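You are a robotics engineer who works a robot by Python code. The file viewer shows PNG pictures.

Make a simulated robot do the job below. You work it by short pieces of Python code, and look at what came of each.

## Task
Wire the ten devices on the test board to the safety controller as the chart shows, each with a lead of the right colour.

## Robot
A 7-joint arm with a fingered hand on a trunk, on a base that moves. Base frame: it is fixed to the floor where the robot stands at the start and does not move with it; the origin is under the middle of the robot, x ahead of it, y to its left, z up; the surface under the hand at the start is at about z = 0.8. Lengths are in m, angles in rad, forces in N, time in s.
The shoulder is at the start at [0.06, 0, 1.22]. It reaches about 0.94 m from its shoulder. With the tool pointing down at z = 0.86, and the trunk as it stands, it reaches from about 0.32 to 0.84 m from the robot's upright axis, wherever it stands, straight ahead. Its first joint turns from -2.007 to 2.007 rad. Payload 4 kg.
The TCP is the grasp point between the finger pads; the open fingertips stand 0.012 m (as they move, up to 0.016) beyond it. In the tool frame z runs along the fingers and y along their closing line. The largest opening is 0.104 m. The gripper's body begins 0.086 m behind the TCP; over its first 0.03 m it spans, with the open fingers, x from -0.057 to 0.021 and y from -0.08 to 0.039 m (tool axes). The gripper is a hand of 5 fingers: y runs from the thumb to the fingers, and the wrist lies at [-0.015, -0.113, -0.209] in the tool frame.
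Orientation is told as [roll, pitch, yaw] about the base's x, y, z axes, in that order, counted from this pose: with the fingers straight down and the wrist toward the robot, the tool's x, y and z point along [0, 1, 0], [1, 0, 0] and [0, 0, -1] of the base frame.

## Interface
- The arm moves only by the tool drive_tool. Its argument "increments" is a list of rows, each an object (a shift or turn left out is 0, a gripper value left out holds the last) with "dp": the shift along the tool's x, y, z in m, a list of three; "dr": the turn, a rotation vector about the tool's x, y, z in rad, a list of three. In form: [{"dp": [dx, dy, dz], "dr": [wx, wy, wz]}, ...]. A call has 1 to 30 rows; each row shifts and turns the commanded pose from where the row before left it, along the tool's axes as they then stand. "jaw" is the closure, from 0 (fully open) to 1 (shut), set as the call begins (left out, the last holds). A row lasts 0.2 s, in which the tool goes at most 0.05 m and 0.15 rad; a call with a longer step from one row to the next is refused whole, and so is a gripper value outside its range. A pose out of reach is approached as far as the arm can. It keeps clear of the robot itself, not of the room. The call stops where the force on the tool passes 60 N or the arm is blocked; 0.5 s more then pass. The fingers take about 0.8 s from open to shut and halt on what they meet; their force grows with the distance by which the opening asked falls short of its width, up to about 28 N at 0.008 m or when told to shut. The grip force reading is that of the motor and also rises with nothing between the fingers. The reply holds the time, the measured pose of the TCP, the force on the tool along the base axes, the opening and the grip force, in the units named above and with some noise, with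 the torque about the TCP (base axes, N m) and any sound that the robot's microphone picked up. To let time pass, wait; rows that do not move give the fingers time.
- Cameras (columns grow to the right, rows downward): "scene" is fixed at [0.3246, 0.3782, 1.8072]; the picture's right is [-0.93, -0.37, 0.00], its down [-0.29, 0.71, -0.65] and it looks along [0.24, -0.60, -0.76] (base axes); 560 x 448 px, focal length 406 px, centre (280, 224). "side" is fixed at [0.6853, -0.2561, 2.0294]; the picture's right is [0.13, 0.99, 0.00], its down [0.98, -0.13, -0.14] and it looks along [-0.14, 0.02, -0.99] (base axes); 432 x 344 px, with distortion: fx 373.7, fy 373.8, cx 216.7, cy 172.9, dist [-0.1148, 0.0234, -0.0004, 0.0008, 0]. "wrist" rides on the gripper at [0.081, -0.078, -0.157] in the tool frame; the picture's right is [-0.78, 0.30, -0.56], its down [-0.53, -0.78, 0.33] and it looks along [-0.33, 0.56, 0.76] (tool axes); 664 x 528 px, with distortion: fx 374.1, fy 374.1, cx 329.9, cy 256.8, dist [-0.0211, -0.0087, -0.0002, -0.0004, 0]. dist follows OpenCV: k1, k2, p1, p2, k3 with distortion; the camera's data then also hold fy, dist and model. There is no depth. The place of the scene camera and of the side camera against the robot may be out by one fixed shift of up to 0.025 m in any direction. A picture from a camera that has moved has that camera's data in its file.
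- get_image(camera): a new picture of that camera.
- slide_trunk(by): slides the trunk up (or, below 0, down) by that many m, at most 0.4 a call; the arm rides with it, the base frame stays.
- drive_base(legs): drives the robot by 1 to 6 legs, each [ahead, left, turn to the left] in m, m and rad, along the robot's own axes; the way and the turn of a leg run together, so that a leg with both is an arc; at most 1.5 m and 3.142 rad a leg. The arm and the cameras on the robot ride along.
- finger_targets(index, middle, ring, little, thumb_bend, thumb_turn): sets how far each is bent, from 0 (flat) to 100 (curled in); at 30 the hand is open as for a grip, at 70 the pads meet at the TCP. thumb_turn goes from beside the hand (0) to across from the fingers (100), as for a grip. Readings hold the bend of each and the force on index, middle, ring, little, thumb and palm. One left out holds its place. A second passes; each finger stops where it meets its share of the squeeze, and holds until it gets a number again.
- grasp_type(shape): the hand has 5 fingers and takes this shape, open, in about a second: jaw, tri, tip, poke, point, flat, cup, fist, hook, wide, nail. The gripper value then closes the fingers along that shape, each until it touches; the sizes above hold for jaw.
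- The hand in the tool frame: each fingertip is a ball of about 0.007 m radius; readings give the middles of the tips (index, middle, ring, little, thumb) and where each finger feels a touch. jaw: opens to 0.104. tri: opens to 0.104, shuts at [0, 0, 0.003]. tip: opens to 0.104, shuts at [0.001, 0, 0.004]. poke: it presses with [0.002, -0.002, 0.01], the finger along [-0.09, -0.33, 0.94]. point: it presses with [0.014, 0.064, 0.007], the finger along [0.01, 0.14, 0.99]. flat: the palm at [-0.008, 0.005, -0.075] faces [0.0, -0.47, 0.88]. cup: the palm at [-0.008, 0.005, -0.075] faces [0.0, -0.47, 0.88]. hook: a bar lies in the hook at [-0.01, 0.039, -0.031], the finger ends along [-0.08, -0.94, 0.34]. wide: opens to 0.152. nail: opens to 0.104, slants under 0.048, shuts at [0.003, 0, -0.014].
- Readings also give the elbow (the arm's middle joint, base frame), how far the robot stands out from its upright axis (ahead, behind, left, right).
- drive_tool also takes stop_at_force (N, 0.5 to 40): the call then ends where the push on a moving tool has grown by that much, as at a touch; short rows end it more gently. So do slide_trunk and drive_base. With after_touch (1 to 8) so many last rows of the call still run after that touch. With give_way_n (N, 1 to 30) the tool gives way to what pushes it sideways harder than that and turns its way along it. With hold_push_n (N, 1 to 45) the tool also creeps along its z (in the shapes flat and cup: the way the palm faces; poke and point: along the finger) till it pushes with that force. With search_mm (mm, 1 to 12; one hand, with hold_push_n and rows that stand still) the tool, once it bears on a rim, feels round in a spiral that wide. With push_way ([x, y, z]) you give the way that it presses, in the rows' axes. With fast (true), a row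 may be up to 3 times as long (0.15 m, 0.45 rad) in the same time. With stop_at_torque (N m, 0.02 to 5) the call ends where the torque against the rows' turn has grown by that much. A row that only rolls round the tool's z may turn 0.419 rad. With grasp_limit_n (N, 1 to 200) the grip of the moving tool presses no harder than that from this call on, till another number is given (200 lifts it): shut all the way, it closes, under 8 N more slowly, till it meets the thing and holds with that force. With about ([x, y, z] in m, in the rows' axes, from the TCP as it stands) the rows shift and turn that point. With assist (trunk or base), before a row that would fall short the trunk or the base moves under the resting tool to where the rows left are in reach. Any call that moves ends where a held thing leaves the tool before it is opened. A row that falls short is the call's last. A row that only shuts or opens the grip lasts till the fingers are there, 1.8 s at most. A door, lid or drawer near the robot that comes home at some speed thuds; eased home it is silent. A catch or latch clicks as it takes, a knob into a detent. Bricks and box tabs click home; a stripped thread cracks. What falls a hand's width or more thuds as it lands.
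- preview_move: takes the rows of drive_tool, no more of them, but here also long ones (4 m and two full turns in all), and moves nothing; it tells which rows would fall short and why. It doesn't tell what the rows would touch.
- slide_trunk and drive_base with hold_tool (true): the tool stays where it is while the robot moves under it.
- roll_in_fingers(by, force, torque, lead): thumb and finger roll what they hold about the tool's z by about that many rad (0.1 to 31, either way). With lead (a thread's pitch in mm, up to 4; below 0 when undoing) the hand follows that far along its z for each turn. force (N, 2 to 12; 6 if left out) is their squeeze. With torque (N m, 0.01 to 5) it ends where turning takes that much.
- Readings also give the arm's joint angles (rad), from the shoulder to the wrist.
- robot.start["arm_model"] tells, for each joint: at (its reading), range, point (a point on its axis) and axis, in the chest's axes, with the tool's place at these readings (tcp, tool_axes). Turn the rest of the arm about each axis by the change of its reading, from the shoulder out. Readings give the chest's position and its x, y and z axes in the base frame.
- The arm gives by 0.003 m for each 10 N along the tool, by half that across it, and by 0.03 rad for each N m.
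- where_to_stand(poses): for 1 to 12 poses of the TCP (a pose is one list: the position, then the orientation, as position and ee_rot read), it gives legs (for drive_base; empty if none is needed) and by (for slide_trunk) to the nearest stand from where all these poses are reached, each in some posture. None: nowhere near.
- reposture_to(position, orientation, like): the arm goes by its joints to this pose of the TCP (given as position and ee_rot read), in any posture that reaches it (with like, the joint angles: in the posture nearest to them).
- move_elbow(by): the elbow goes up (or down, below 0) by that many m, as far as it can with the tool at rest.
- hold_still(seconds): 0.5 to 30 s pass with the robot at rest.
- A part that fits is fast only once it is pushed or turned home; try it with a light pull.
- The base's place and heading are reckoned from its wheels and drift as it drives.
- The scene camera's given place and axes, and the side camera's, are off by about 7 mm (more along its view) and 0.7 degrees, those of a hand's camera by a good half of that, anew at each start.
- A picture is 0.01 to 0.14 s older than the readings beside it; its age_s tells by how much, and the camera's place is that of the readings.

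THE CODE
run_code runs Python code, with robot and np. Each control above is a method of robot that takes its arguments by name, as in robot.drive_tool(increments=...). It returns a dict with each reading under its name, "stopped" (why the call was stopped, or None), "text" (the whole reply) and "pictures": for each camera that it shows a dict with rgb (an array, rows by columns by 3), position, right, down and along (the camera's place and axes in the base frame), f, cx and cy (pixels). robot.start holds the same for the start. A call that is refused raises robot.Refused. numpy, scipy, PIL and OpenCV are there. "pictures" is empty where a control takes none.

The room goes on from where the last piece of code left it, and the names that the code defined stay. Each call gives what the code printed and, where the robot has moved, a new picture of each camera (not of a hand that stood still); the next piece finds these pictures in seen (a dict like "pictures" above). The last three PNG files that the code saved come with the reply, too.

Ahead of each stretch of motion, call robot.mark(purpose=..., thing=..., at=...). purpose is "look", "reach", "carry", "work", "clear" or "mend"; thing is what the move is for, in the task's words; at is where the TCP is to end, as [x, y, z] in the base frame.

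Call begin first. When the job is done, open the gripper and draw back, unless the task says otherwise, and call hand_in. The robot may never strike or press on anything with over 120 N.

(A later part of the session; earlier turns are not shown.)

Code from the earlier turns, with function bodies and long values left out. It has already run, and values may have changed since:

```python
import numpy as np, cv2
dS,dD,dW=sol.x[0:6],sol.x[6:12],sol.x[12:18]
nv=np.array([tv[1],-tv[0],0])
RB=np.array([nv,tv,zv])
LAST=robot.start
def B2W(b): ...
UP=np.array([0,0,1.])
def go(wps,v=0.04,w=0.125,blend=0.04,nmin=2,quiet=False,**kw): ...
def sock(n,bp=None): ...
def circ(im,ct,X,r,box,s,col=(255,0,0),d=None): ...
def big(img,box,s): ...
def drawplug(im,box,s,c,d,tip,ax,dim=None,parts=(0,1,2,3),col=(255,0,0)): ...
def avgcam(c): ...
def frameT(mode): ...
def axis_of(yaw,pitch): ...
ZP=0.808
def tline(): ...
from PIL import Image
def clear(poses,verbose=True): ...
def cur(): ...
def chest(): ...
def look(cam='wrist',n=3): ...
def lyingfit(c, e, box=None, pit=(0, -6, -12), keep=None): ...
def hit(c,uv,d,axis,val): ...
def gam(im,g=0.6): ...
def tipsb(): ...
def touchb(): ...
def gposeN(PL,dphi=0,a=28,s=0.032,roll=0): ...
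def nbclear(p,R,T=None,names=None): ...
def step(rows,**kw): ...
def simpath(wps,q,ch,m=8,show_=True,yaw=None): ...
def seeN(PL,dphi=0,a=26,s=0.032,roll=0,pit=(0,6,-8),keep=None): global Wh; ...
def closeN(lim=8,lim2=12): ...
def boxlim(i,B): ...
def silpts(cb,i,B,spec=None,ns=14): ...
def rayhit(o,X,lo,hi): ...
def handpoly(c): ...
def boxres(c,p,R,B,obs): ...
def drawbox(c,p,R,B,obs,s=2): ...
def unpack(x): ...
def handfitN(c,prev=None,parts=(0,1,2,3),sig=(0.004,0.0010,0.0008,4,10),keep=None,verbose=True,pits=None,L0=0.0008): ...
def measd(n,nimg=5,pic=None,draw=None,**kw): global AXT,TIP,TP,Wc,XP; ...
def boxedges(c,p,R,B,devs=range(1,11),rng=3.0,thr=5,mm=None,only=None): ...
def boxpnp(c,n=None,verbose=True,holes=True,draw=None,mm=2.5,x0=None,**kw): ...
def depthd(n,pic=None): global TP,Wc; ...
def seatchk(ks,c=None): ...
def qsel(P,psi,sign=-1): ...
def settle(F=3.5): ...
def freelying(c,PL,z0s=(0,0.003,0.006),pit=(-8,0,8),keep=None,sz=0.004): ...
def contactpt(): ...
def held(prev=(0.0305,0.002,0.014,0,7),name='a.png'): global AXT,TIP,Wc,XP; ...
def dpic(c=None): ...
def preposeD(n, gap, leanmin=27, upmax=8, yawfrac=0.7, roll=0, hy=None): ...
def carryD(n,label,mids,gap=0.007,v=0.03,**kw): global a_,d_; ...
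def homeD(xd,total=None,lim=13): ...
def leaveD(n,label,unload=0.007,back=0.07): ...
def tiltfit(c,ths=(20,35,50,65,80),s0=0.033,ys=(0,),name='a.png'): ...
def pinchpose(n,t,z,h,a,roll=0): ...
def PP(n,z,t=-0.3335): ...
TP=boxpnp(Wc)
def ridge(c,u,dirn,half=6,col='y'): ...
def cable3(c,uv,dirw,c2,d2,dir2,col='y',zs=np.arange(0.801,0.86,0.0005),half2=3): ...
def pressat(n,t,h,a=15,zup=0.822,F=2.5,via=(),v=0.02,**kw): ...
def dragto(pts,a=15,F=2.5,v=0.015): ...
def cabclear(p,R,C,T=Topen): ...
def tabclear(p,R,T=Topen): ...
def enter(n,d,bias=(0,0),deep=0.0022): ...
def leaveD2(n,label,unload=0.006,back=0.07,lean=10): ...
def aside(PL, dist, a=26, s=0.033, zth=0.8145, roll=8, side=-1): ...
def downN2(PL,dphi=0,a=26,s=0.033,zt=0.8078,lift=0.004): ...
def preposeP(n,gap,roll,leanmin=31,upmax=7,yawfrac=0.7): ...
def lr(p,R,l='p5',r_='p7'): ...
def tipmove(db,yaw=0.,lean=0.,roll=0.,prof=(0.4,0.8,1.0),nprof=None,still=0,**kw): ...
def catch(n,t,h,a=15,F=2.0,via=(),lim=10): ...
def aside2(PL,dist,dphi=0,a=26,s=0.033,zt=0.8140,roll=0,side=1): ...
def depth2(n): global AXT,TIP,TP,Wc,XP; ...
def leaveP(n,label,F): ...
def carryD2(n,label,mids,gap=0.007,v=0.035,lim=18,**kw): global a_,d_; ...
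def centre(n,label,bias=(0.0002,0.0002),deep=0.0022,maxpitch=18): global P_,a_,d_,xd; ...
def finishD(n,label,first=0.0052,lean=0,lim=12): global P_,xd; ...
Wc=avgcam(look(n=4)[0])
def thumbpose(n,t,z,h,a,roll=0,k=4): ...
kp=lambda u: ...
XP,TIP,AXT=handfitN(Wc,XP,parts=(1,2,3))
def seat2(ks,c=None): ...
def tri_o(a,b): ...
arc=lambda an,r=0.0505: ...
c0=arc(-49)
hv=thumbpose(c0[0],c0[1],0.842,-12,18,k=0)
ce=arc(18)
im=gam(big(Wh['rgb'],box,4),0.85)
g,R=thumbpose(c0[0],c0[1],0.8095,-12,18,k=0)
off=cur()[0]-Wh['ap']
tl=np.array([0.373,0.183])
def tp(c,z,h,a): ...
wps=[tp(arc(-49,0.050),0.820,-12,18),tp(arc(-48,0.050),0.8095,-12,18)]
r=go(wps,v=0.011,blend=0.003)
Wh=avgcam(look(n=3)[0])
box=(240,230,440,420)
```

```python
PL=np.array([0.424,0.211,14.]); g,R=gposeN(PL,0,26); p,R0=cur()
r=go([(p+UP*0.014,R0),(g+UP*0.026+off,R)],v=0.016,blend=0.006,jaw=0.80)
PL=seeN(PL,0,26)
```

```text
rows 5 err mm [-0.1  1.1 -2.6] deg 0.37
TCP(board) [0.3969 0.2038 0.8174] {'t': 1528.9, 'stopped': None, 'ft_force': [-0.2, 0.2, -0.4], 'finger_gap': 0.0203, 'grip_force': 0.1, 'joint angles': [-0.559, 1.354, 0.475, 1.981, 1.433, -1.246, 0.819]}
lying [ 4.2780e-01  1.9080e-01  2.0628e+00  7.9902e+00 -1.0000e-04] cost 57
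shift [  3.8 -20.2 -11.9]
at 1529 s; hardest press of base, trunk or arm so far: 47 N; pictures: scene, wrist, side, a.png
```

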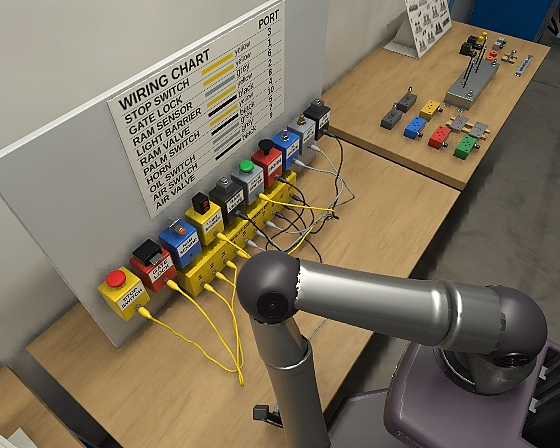

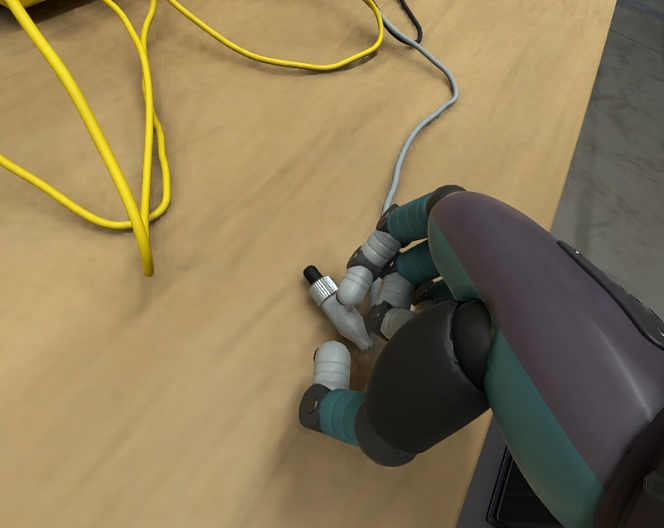

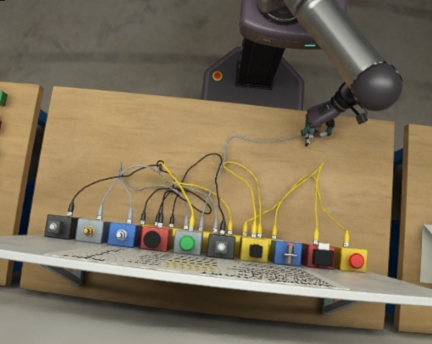

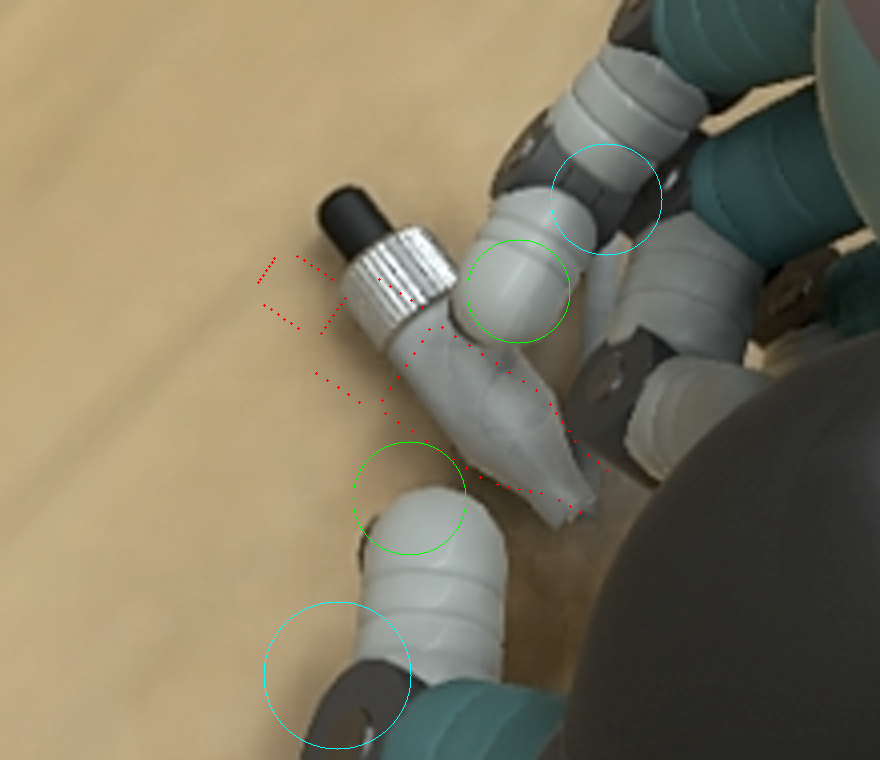

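```python
a=hit(Wh,(308,269),dW,2,0.808); b=hit(Wh,(368,347),dW,2,0.808); print('tip',a,'tail',b,np.degrees(np.arctan2(*(a-b)[1::-1])),np.linalg.norm(a-b))
xl,fl=lyingfit(Wh,(a[0],a[1],np.degrees(np.arctan2(*(a-b)[1::-1]))),pit=(0,4,-4),keep=lambda u:(np.linalg.norm(u-[351,290],axis=1)>18)&(u[:,0]<364))
for u,z in (((374,290),0.803),((376,278),0.802),((388,205),0.802),((398,165),0.802),((371,335),0.806)): print(u,hit(Wh,u,dW,2,z))
box=(280,240,420,380); im=gam(big(Wh['rgb'],box,7),0.7); drawplug(im,box,7,Wh,dW,*fl(xl)[:2]); Image.fromarray(im).save('a.png')
```

```text
tip [0.427 0.175 0.808] tail [0.376 0.195 0.808] -21.412969474871787 0.054781383699209346
lying [ 4.2620e-01  1.7650e-01 -2.1753e+01  1.2368e+00  2.6000e-03] cost 24
(374, 290) [0.389 0.161 0.803]
(376, 278) [0.392 0.152 0.802]
(388, 205) [0.412 0.096 0.802]
(398, 165) [0.423 0.055 0.802]
(371, 335) [0.378 0.188 0.806]
at 1529 s; hardest press of base, trunk or arm so far: 47 N; pictures: a.png
```

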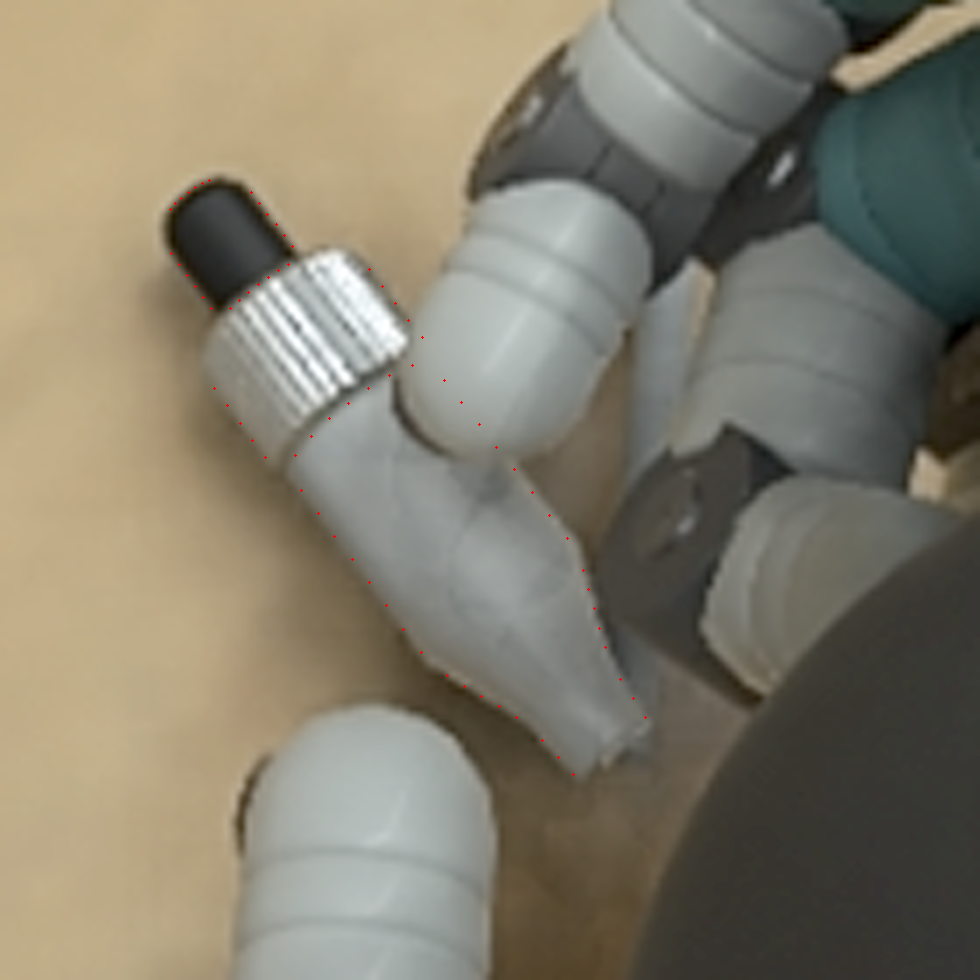

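```python
off=cur()[0]-Wh['ap']; PL=np.array([0.376+0.055*np.cos(np.radians(3)),0.195+0.055*np.sin(np.radians(3)),3.])
g,R=gposeN(PL,-3,25,0.032); T=np.array(LAST['fingertips']); g=g+UP*(0.8070-((g+T[[0,4]]@R.T)[:,2].mean())); print('final tips',((g+T[[0,4]]@R.T)@RB.T).round(4))
L=thumbpose(0.3962,0.1722,0.8105,-3,24,k=0)
r=go([(L[0]+off+UP*0.011,L[1]),(L[0]+off,L[1]),(g+off+UP*0.001,R),(g+off,R)],v=0.007,blend=0.002); print(r['finger forces'],tipsb()[[0,4]],touchb())
Wl=avgcam(look(n=2)[0]); Image.fromarray(gam(big(Wl['rgb'],(240,230,440,420),5),0.8)).save('b.png')
```

```text
final tips [[0.4005 0.1778 0.8061]
 [0.3986 0.2131 0.8079]]
rows 7 err mm [-0.5 -2.3  0.4] deg 0.45
TCP(board) [0.4026 0.1932 0.7935] {'t': 1530.6, 'stopped': None, 'ft_force': [-1.5, -0.9, 4.6], 'finger_gap': 0.0218, 'grip_force': 0.0, 'joint angles': [-0.513, 1.428, 0.499, 1.831, 1.6, -1.251, 0.808]}
[0.2, 0.0, 0.0, 0.0, 0.2, 0.0] [[0.399  0.1763 0.8065]
 [0.399  0.2111 0.8083]] []
at 1531 s; hardest press of base, trunk or arm so far: 47 N; pictures: scene, wrist, side, b.png
```

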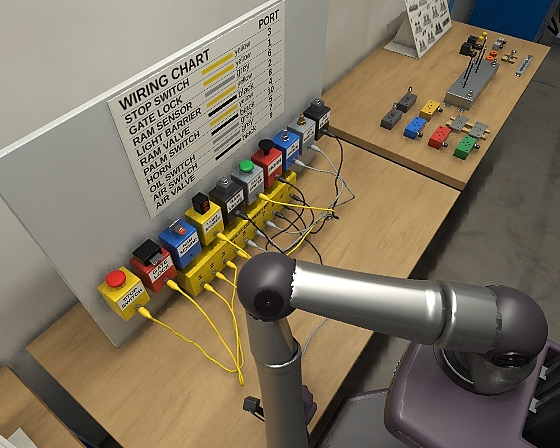

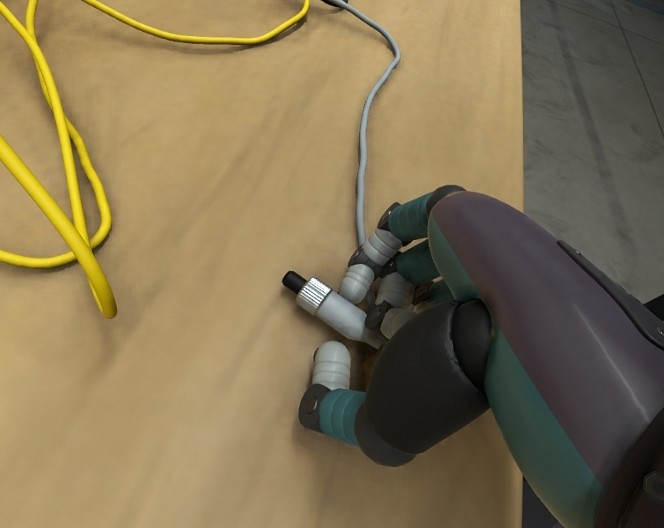

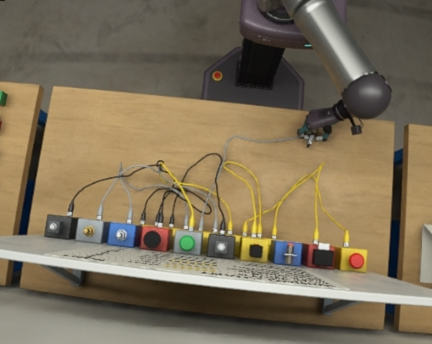

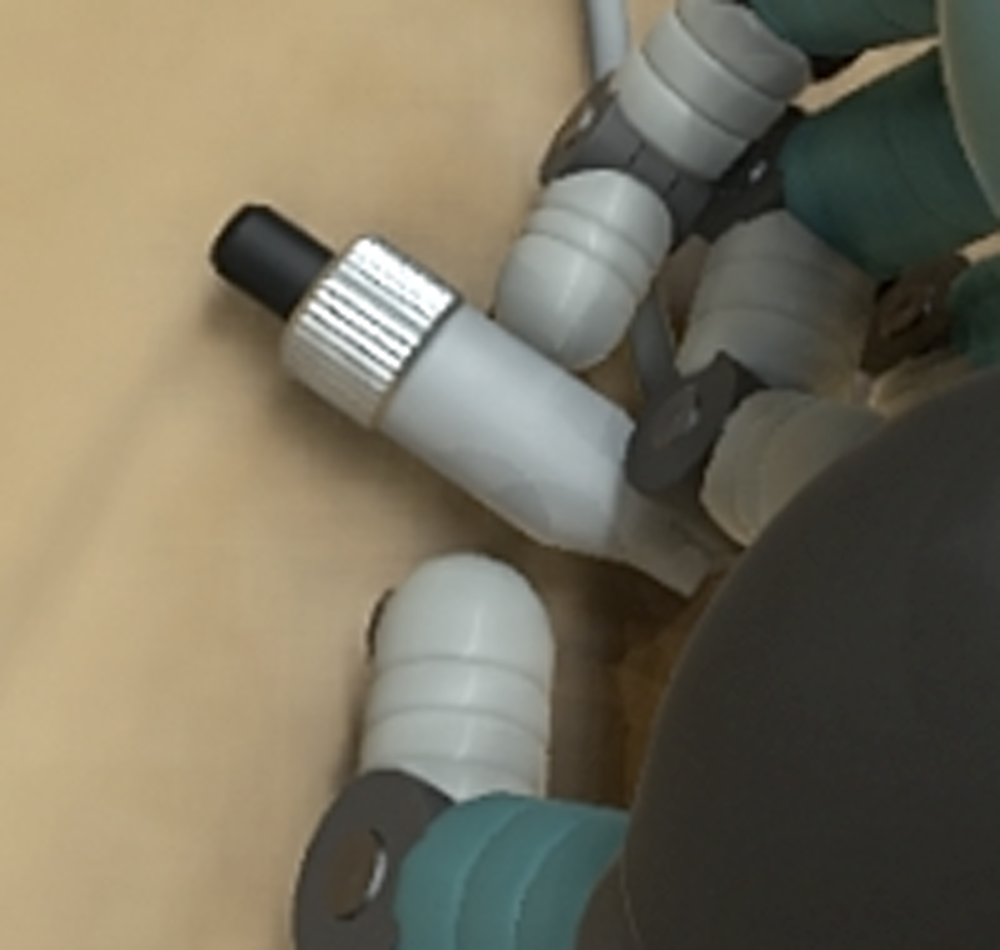

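```python
r=closeN(); held(); print('delta pic %.1f'%dpic(), LAST['joint angles'])
```

```text
shut 8.2 0.0145 [3.4, 0.0, 0.0, 0.1, 4.6, 0.1] [-0.8, -2.2, 4.8] [0.8084 0.8099]
lift None 12.6 0.012 [9.0, 0.0, 0.1, 0.0, 9.0, 0.0] [0.8184 0.8202]
   idx [ -5.2 -13.3  13.8] thb [-7.7 13.1 15.3] touch [-5.  -8.3 14.3] [-8.9  6.5 14.5]
hand: s,L,U,yaw,pitch [33.8  1.1 16.4 -9.6  7.7] sd [0.1 0.2 0.5 0.3 0.7] spread [0.  0.  0.1 0.  0.1] 3 finger mid [-6.4 -0.1 14.6] cost 26
delta by touch -0.5
delta pic 0.2 [-0.504, 1.398, 0.506, 1.857, 1.606, -1.253, 0.806]
at 1534 s; hardest press of base, trunk or arm so far: 47 N; pictures: scene, wrist, side, a.png
```

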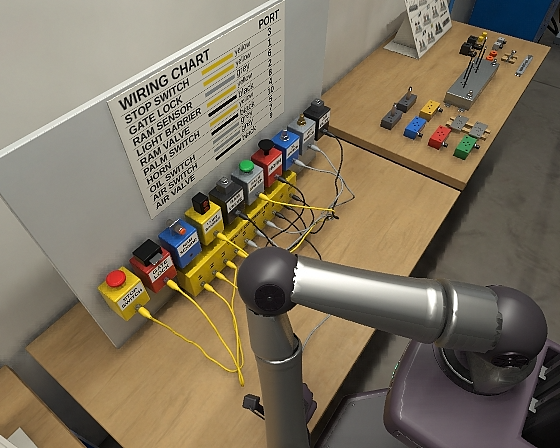

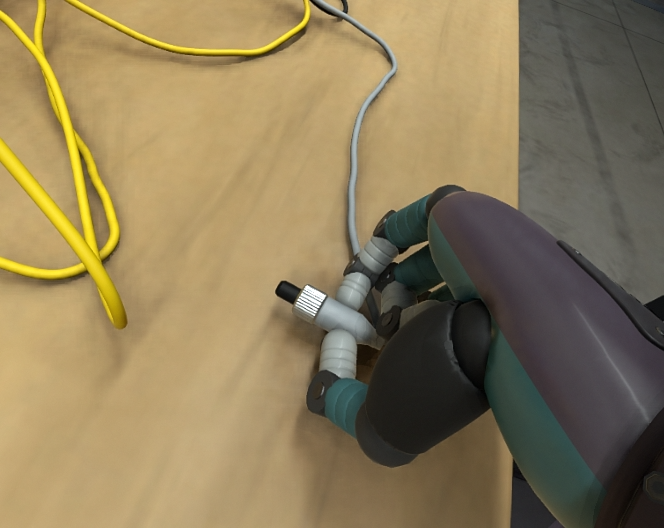

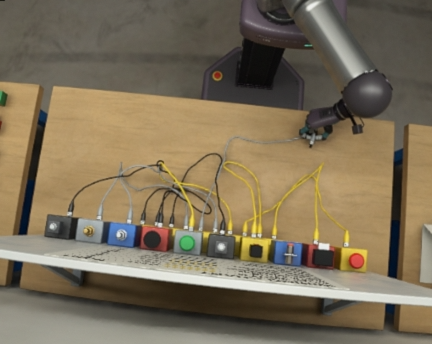

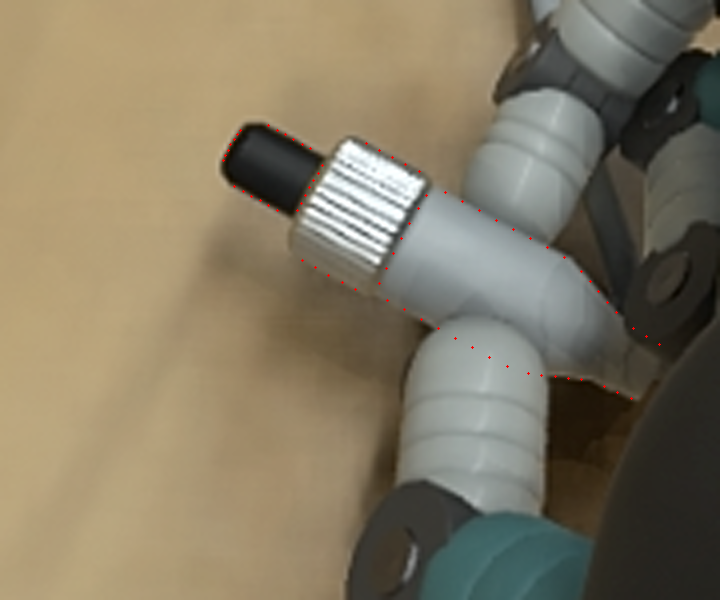

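```python
mids=[pinchpose(0.41,0.175,0.875,20,25),pinchpose(0.48,0.115,0.95,32,26),pinchpose(0.57,0.098,0.99,16,27)]
pp,Rp=preposeD('d3',0.007,leanmin=27); q=simpath(mids+[(pp-0.05*nv+UP*0.006,Rp),(pp,Rp),(pp+nv*0.022+UP*0.004,Rp)],np.array(LAST['joint angles']),chest()[0]); clear([(pp+nv*0.022+UP*0.004,Rp)]); print(nbclear(pp+nv*0.022+UP*0.004,Rp))
robot.mark(purpose='carry',thing='grey lead plug to RAM SENSOR',at=[float(x) for x in pp])
r=go(mids,v=0.025,blend=0.03,jaw=1.0,grasp_limit_n=16); tline(); held(XP); print('delta pic %.1f'%dpic(),r['finger forces'])
```

```text
0 [0.414 0.177 0.86 ] [-0.48  1.21  0.45  2.14  1.35 -1.2   0.74] margin 0.52 step 0.04 E [0.41 0.17 1.36] W [0.28 0.25 1.04] arm/board 0.324 hand 0.030 chest 0.083
1 [0.484 0.118 0.935] [-0.24  0.89  0.33  2.32  1.03 -1.    0.54] margin 0.34 step 0.04 E [0.38 0.09 1.46] W [0.33 0.16 1.12] arm/board 0.335 hand 0.087 chest 0.073
2 [0.575 0.099 0.975] [-0.17  0.8   0.32  2.05  1.45 -0.92  0.21] margin 0.36 step 0.05 E [0.37 0.07 1.48] W [0.44 0.18 1.15] arm/board 0.262 hand 0.157 chest 0.100
3 [0.653 0.098 0.976] [-0.15  0.92  0.33  1.71  1.68 -1.   -0.01] margin 0.65 step 0.04 E [0.4  0.06 1.45] W [0.53 0.2  1.16] arm/board 0.169 hand 0.082 chest 0.199
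4 [0.703 0.098 0.97 ] [-0.14  1.01  0.33  1.53  1.71 -1.01 -0.14] margin 0.96 step 0.02 E [0.41 0.06 1.42] W [0.58 0.2  1.15] arm/board 0.120 hand 0.038 chest 0.262
5 [0.725 0.098 0.974] [-0.13  1.03  0.34  1.45  1.73 -1.01 -0.21] margin 0.99 step 0.01 E [0.42 0.06 1.41] W [0.61 0.2  1.15] arm/board 0.101 hand 0.016 chest 0.282
clearance [(('index', 'devices'), 16), (('thumb', 'gate tongue'), 23), (('thumb', 'devices'), 25)]
(30.5, 'thumbp')
rows 14 err mm [-1.   2.3  0.1] deg 0.22
TCP(board) [0.5737 0.1017 0.975 ] {'t': 1536.8, 'stopped': None, 'ft_force': [-0.2, 0.5, 0.2], 'finger_gap': 0.0106, 'grip_force': 16.0, 'joint angles': [-0.168, 0.796, 0.342, 2.046, 1.461, -0.929, 0.204]}
   idx [ -4.7 -12.   13.4] thb [-7.3 11.8 14.7] touch [-4.  -8.  13.6] [-7.7  7.2 15.2]
hand: s,L,U,yaw,pitch [34.   0.4 14.8 -5.4 12.3] sd [0.1 0.2 0.4 0.3 0.6] spread [0. 0. 0. 0. 0.] 6 finger mid [-6.  -0.1 14.1] cost 22
delta by touch 1.0
delta pic 0.0 [13.0, 0.0, 0.0, 0.0, 12.9, 0.1]
at 1537 s; hardest press of base, trunk or arm so far: 47 N; pictures: scene, wrist, side, a.png
```

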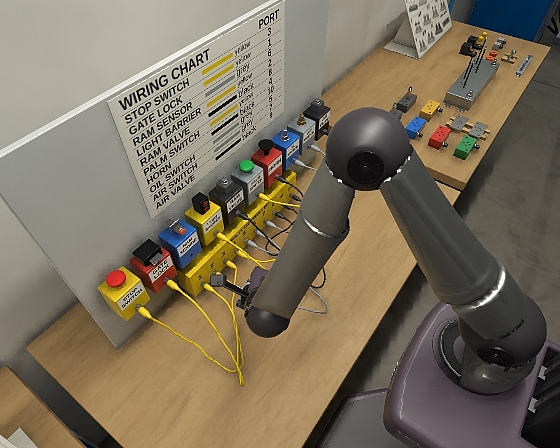

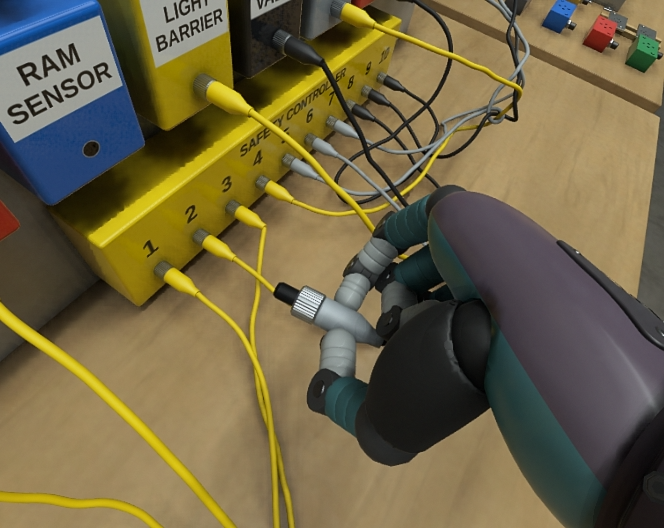

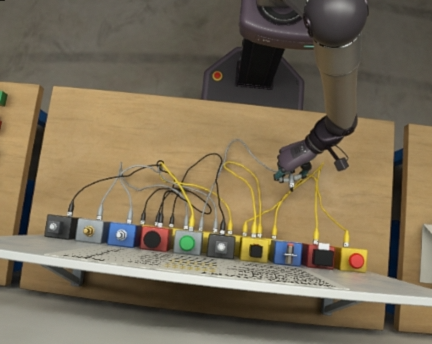

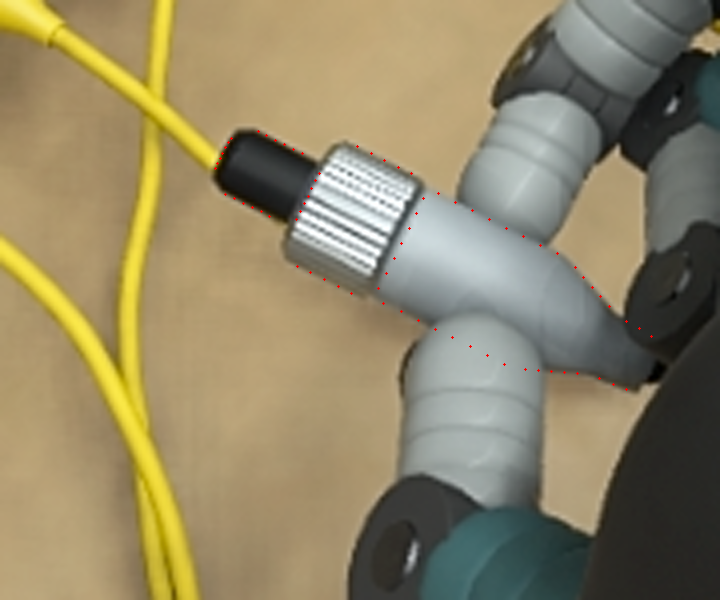

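```python
r=carryD2('d3','grey lead plug to RAM SENSOR',[],v=0.022,leanmin=26,lim=15)
print(LAST['ft_force'],LAST['finger forces'])
```

```text
clear 0.038 plugs (34.0, 'thumbp')
end q [-0.13  1.02  0.35  1.49  1.76 -1.06 -0.16]
rows 8 err mm [ 0.  -2.6  0.1] deg 0.48
TCP(board) [0.7028 0.0953 0.9698] {'t': 1538.9, 'stopped': None, 'ft_force': [0.3, -1.3, -0.7], 'finger_gap': 0.0106, 'grip_force': 14.7, 'joint angles': [-0.131, 1.011, 0.347, 1.504, 1.751, -1.051, -0.155]}
   idx [ -4.7 -12.   13.4] thb [-7.3 11.8 14.7] touch [-3.  -8.3 13. ] [-7.4  6.7 14.2]
hand: s,L,U,yaw,pitch [34.2  0.2 14.4 -5.5 11.5] sd [0.1 0.2 0.4 0.3 0.6] spread [0.1 0.1 0.2 1.2 2.6] 6 finger mid [-6.  -0.1 14.1] cost 28
boxpnp n=90 score 76 holes {'d3': [-0.0, 0.3]} shift [-1.8  0.3  0.9] mrad [0.8 3.7 0.4] sd [0.07 0.12 0.11]
socket - tip [ 8.1  2.6 -0.3] yaw/pitch [-2.2  4.5] hand yaw 3.2 lean 26.1 cam 0.024
delta pic -0.2
[0.3, -1.3, -0.7] [13.0, 0.0, 0.0, 0.0, 12.9, 0.0]
at 1539 s; hardest press of base, trunk or arm so far: 47 N; pictures: scene, wrist, side, a.png
```

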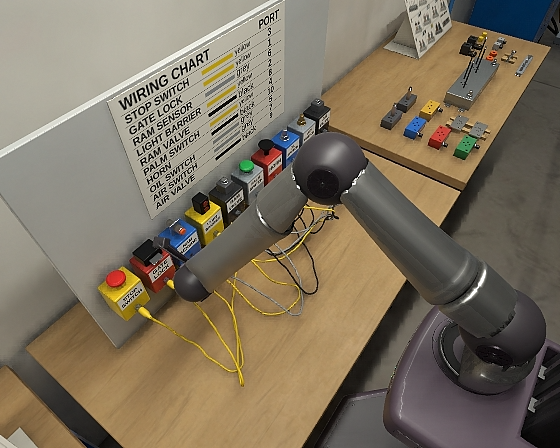

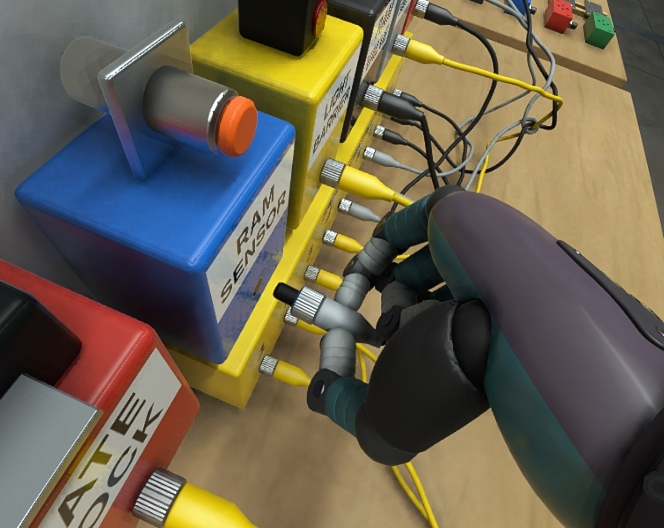

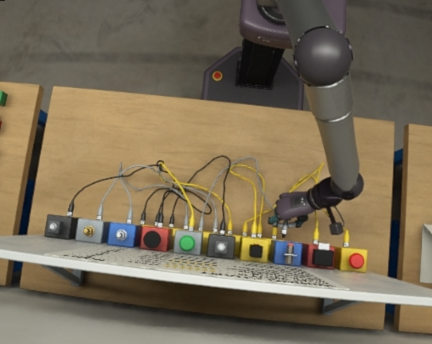

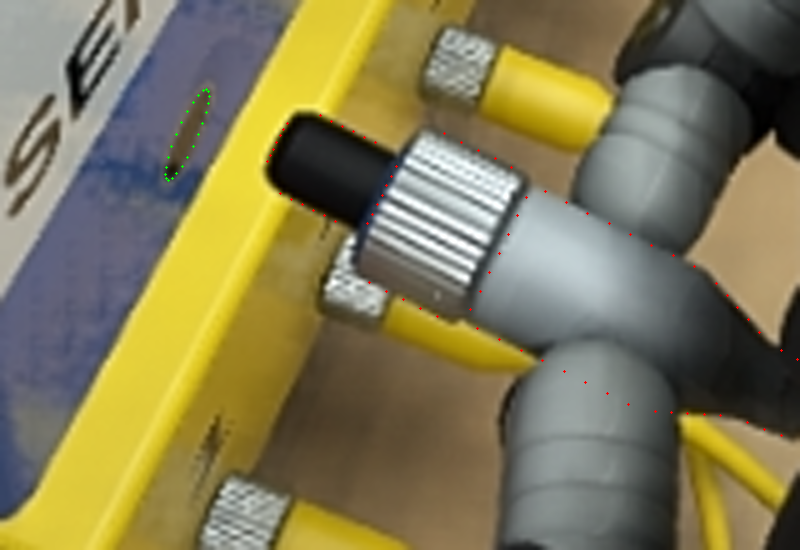

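```python
xd=centre('d3','grey lead plug in RAM SENSOR',bias=(0.0001,0.0001),deep=0.0028); print(LAST['ft_force'],LAST['finger forces'])
```

```text
F [-0.1  0.2  0.5] grip 14.9 [12.8, 0.0, 0.1, 0.1, 12.6, 0.0] None HEARD None
   idx [ -4.7 -12.   13.4] thb [-7.3 11.8 14.7] touch [-4.2 -8.5 14.4] [-6.9  6.5 14.7]
hand: s,L,U,yaw,pitch [34.2  0.1 14.2 -5.2 12.1] sd [0.1 0.2 0.4 0.4 0.7] spread [0.  0.  0.  0.  0.1] 7 finger mid [-6.  -0.1 14.1] cost 33
boxpnp n=82 score 74 holes {'d3': [-0.1, 0.7]} shift [-2.4 -0.2  0.2] mrad [1.3 2.9 0.4] sd [0.07 0.16 0.12]
socket - tip [ 3.5 -0.2  0.2] yaw/pitch [-0.8  5.1] hand yaw 4.3 lean 26.0 cam 0.021
adv [3.9 0.5 0.2] F [-5.7 -1.2 -0.9] grip 15.1 None HEARD None
   idx [ -4.7 -12.   13.4] thb [-7.3 11.8 14.7] touch [-3.8 -8.  13.4] [-8.4  6.8 14.8]
boxpnp n=82 score 72 holes {} shift [-1.4  0.4 -0. ] mrad [0.8 2.5 0.2] sd [0.09 0.29 0.13]
   axis at pinch-socket [-33.5   1.1  -3.1] depth by s 0.5 | depth,yaw,pitch,t,z [-0.3 -0.3  4.5  0.7 -0.7] cost 13
[-5.8, 0.2, -0.9] [13.7, 0.0, 0.1, 0.0, 12.9, 0.0]
at 1541 s; hardest press of base, trunk or arm so far: 47 N; pictures: scene, wrist, side, a.png, b.png
```

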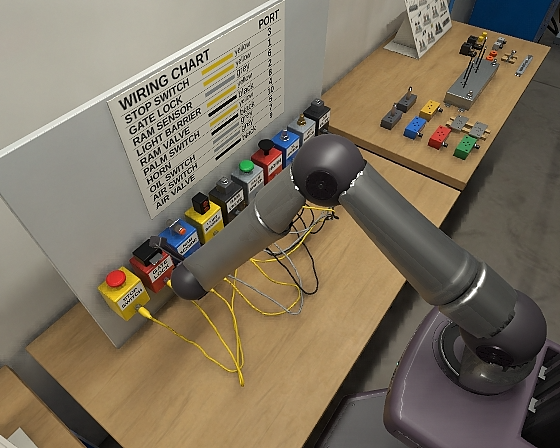

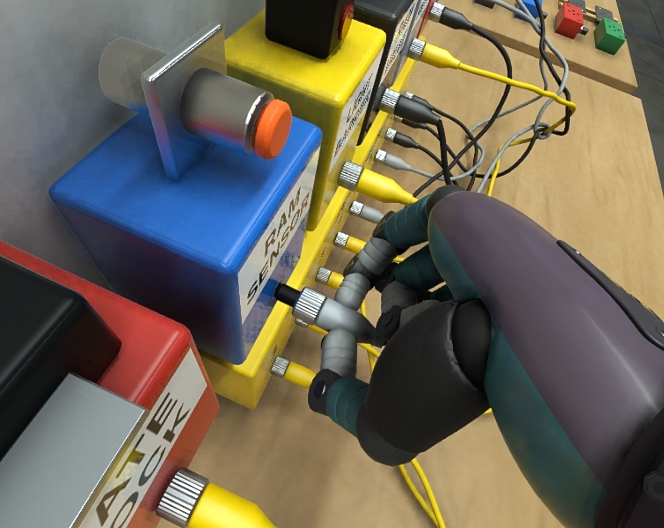

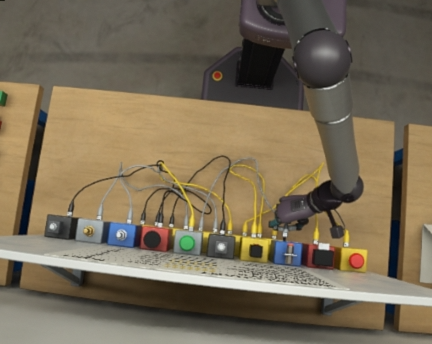

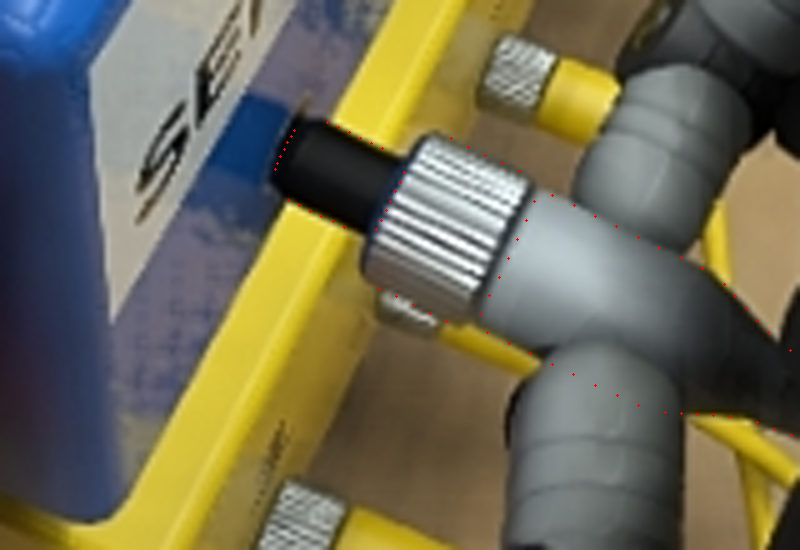

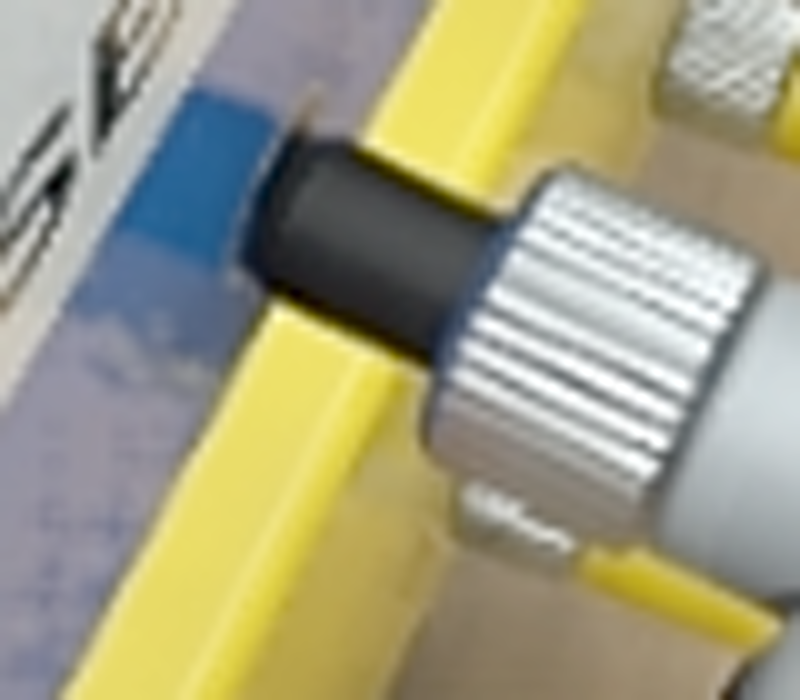

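```python
robot.mark(purpose='mend',thing='grey lead plug in RAM SENSOR',at=[float(x) for x in cur()[0]-nv*0.002])
r=step([[-0.003,0,0],[-0.0018,-0.0003,0.0008],[0,-0.0002,0.0006]]); d_,a_=measd('d3',nimg=6); print('delta pic %.1f'%dpic(),touchb(),RB@sock('d3'))
Image.fromarray(big(gam(Wc['rgb']),(240,260,330,330),10)).save('b.png')
```

```text
adv [-2.  -0.5  0.2] F [-0.   0.2  0. ] grip 14.9 None HEARD None
   idx [ -4.7 -12.   13.4] thb [-7.3 11.8 14.7] touch [-3.7 -7.8 13.2] [-8.   7.3 13.9]
hand: s,L,U,yaw,pitch [33.7 -0.7 12.5 -8.   4.5] sd [0.1 0.3 0.6 0.3 0.6] spread [0. 0. 0. 0. 0.] 1 finger mid [-6.  -0.1 14.1] cost 25
boxpnp n=85 score 72 holes {} shift [-1.7  0.1  0.6] mrad [0.9 2.6 1.4] sd [0.09 0.26 0.13]
socket - tip [1.6 1.9 5.1] yaw/pitch [-3.6 -2.3] hand yaw 4.3 lean 26.1 cam 0.019
delta pic -0.7 [[0.7074, 0.0896, 0.9843], None, None, None, [0.7022, 0.1044, 0.9854]] [0.7394 0.0966 0.9882]
at 1542 s; hardest press of base, trunk or arm so far: 47 N; pictures: scene, wrist, side, a.png, b.png
```

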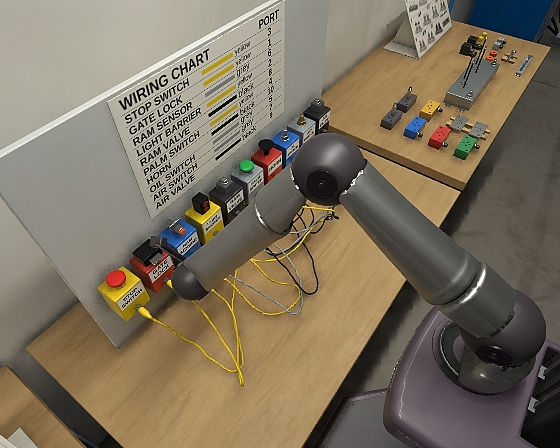

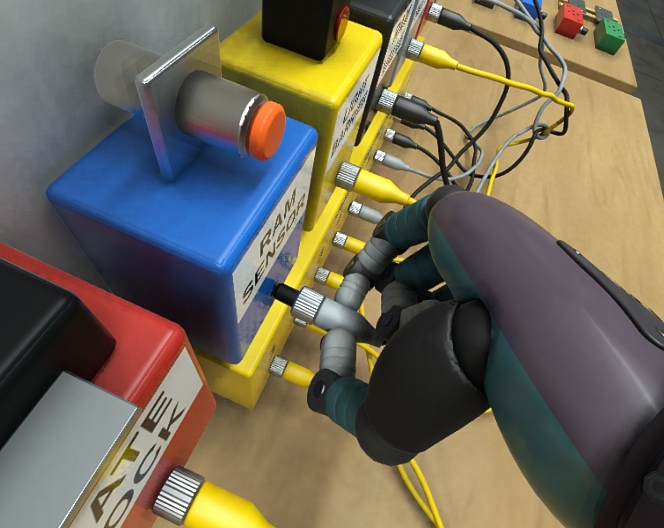

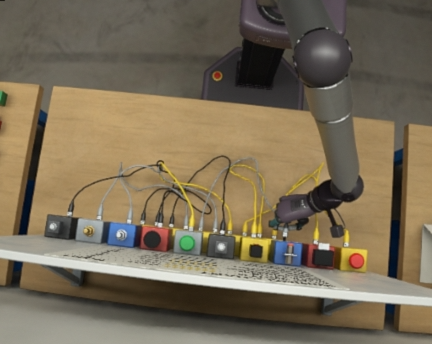

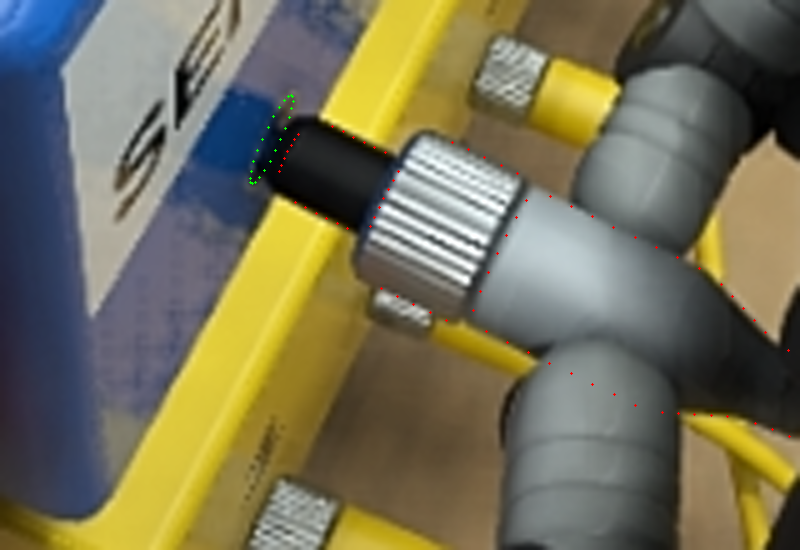

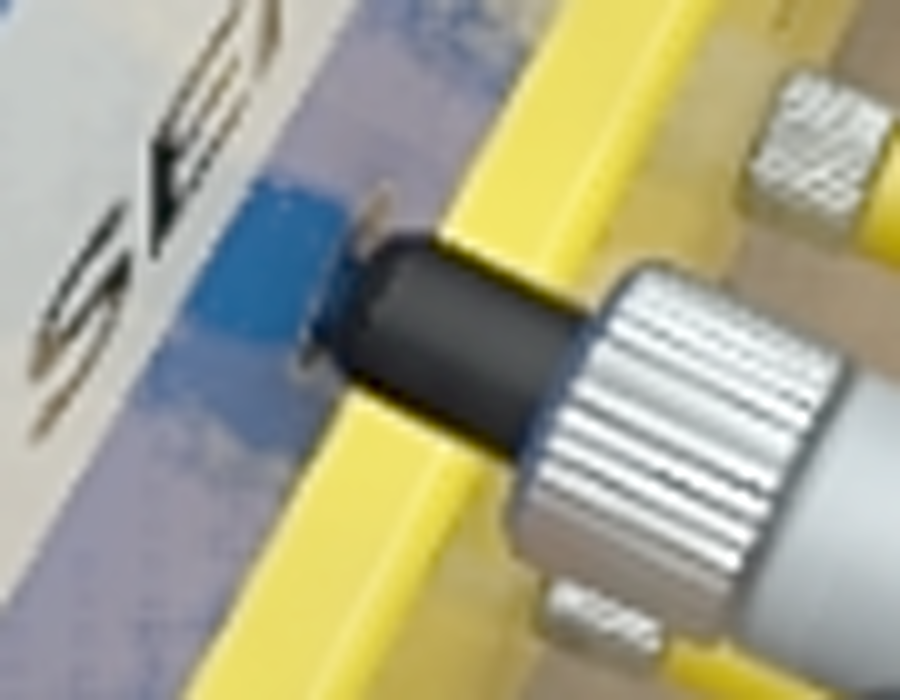

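```python
XP=np.array([0.0342,0.0001,0.0138,-5.8,10.5]); Mm=np.array(frameT('A')); AXT=Mm.T@np.array([1,np.tan(np.radians(XP[3])),np.tan(np.radians(XP[4]))]); AXT/=np.linalg.norm(AXT); TIP=Mm.T@np.array([-0.006,XP[1],XP[2]])+XP[0]*AXT
print('socket - tip',(RB@(sock('d3')-TP[0]-TP[1]@TIP)*1e3).round(1))
robot.mark(purpose='work',thing='grey lead plug in RAM SENSOR',at=[float(x) for x in cur()[0]+nv*0.012])
r=step([[0,0.0005,0.0011],[0.0006,0.0003,0.0006],[0.0013,0,0],[0.0013,0,0],[0.001,0,0]])
xd,P_=depth2('d3'); Image.fromarray(big(gam(Wc['rgb']),(240,260,330,330),10)).save('b.png'); print('socket - tip',(RB@(sock('d3')-TP[0]-TP[1]@TIP)*1e3).round(1),LAST['ft_force'])
```

```text
socket - tip [ 1.1 -0.2  0.2]
adv [4.2 0.3 3.5] F [-2.   1.5  0.4] grip 15.4 None HEARD None
   idx [ -4.7 -12.   13.4] thb [-7.3 11.8 14.7] touch [-3.8 -7.9 13.2] [-8.   7.8 13.9]
boxpnp n=85 score 72 holes {} shift [-1.7 -0.4  0.2] mrad [1.5 2.  1.3] sd [0.09 0.27 0.14]
   axis at pinch-socket [-31.7   0.5   0.3] depth by s 2.5 | depth,yaw,pitch,t,z [ 1.9  0.   0.8 -0.1 -0.1] cost 7
socket - tip [-2.4  0.3 -2.4] [-1.6, 2.0, 0.4]
at 1543 s; hardest press of base, trunk or arm so far: 47 N; pictures: scene, wrist, side, a.png, b.png
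```

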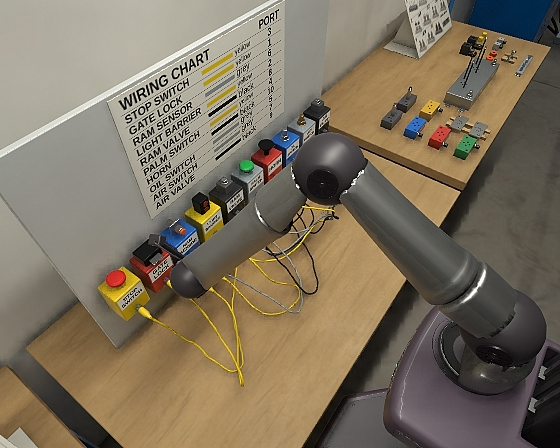

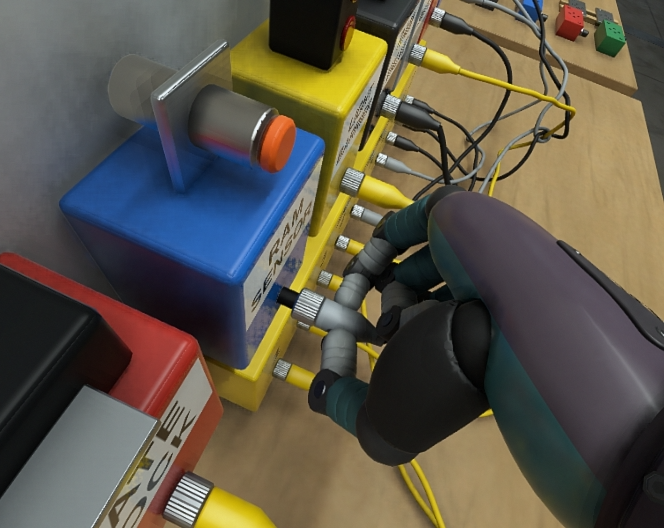

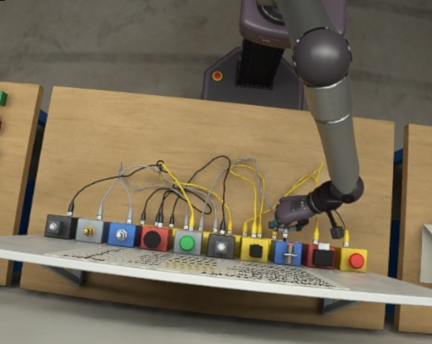

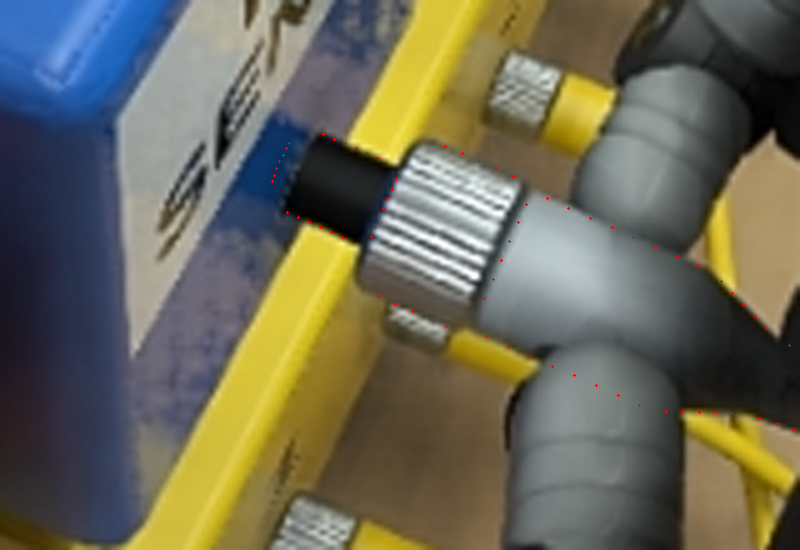

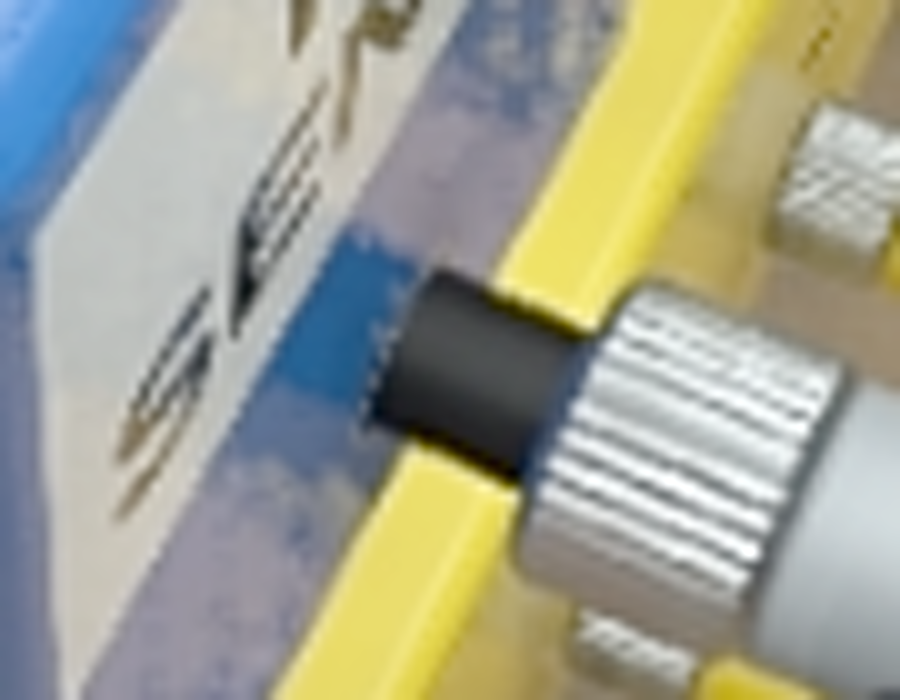

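```python
r=finishD('d3','grey lead plug in RAM SENSOR',lean=0,lim=15)
```

```text
pinch adv [ 3.2 -0.  -0.9] F [-6.2 -0.2  0. ] grip 15.4 None HEARD None cam 0.011 (32.6, 'thumbp')
   idx [ -4.7 -12.   13.4] thb [-8.8 11.5 14.9] touch [-5.7 -7.9 12.8] [-8.2  6.7 14.7]
boxpnp n=80 score 69 holes {} shift [-1.4 -0.3 -0.1] mrad [0.4 2.2 1.8] sd [0.1  0.3  0.15]
   axis at pinch-socket [-28.8   0.6  -0.2] depth by s 5.4 | depth,yaw,pitch,t,z [ 4.7 -0.2  1.2  0.1 -0.2] cost 34
push 10.8 mm, t -0.4 z 0.1
adv [ 8.7 -1.9 -0.7] F [-14.5  -2.   -1. ] grip 15.0 None HEARD snap
   idx [ -4.7 -12.   13.4] thb [-8.8 11.5 14.9] touch [-4.4 -7.8 13.7] [-8.8  7.8 14.9]
[14.3, 0.0, 0.1, 0.0, 13.4, 0.1]
[0.0, 0.0, 0.0, 0.1, 0.1, 0.0] [0.3, -0.4, 0.0]
rows 6 err mm [-1.6 -1.8  0.7] deg 0.43
TCP(board) [0.6512 0.1054 1.0287] {'t': 1549.5, 'stopped': None, 'ft_force': [-0.8, 0.6, 0.5], 'finger_gap': 0.0207, 'grip_force': 0.1, 'joint angles': [-0.18, 0.798, 0.344, 1.81, 1.62, -1.04, 0.159]}
boxpnp n=195 score 135 holes {} shift [-1.5 -0.4 -0.3] mrad [-0.8 -3.8  3.1] sd [0.09 0.07 0.24]
d3 depth,yaw,pitch,t,z [  7.5  -3.9 -10.3   0.4   0.5] cost 8
at 1550 s; hardest press of base, trunk or arm so far: 47 N; pictures: scene, wrist, side, a.png, b.png
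```

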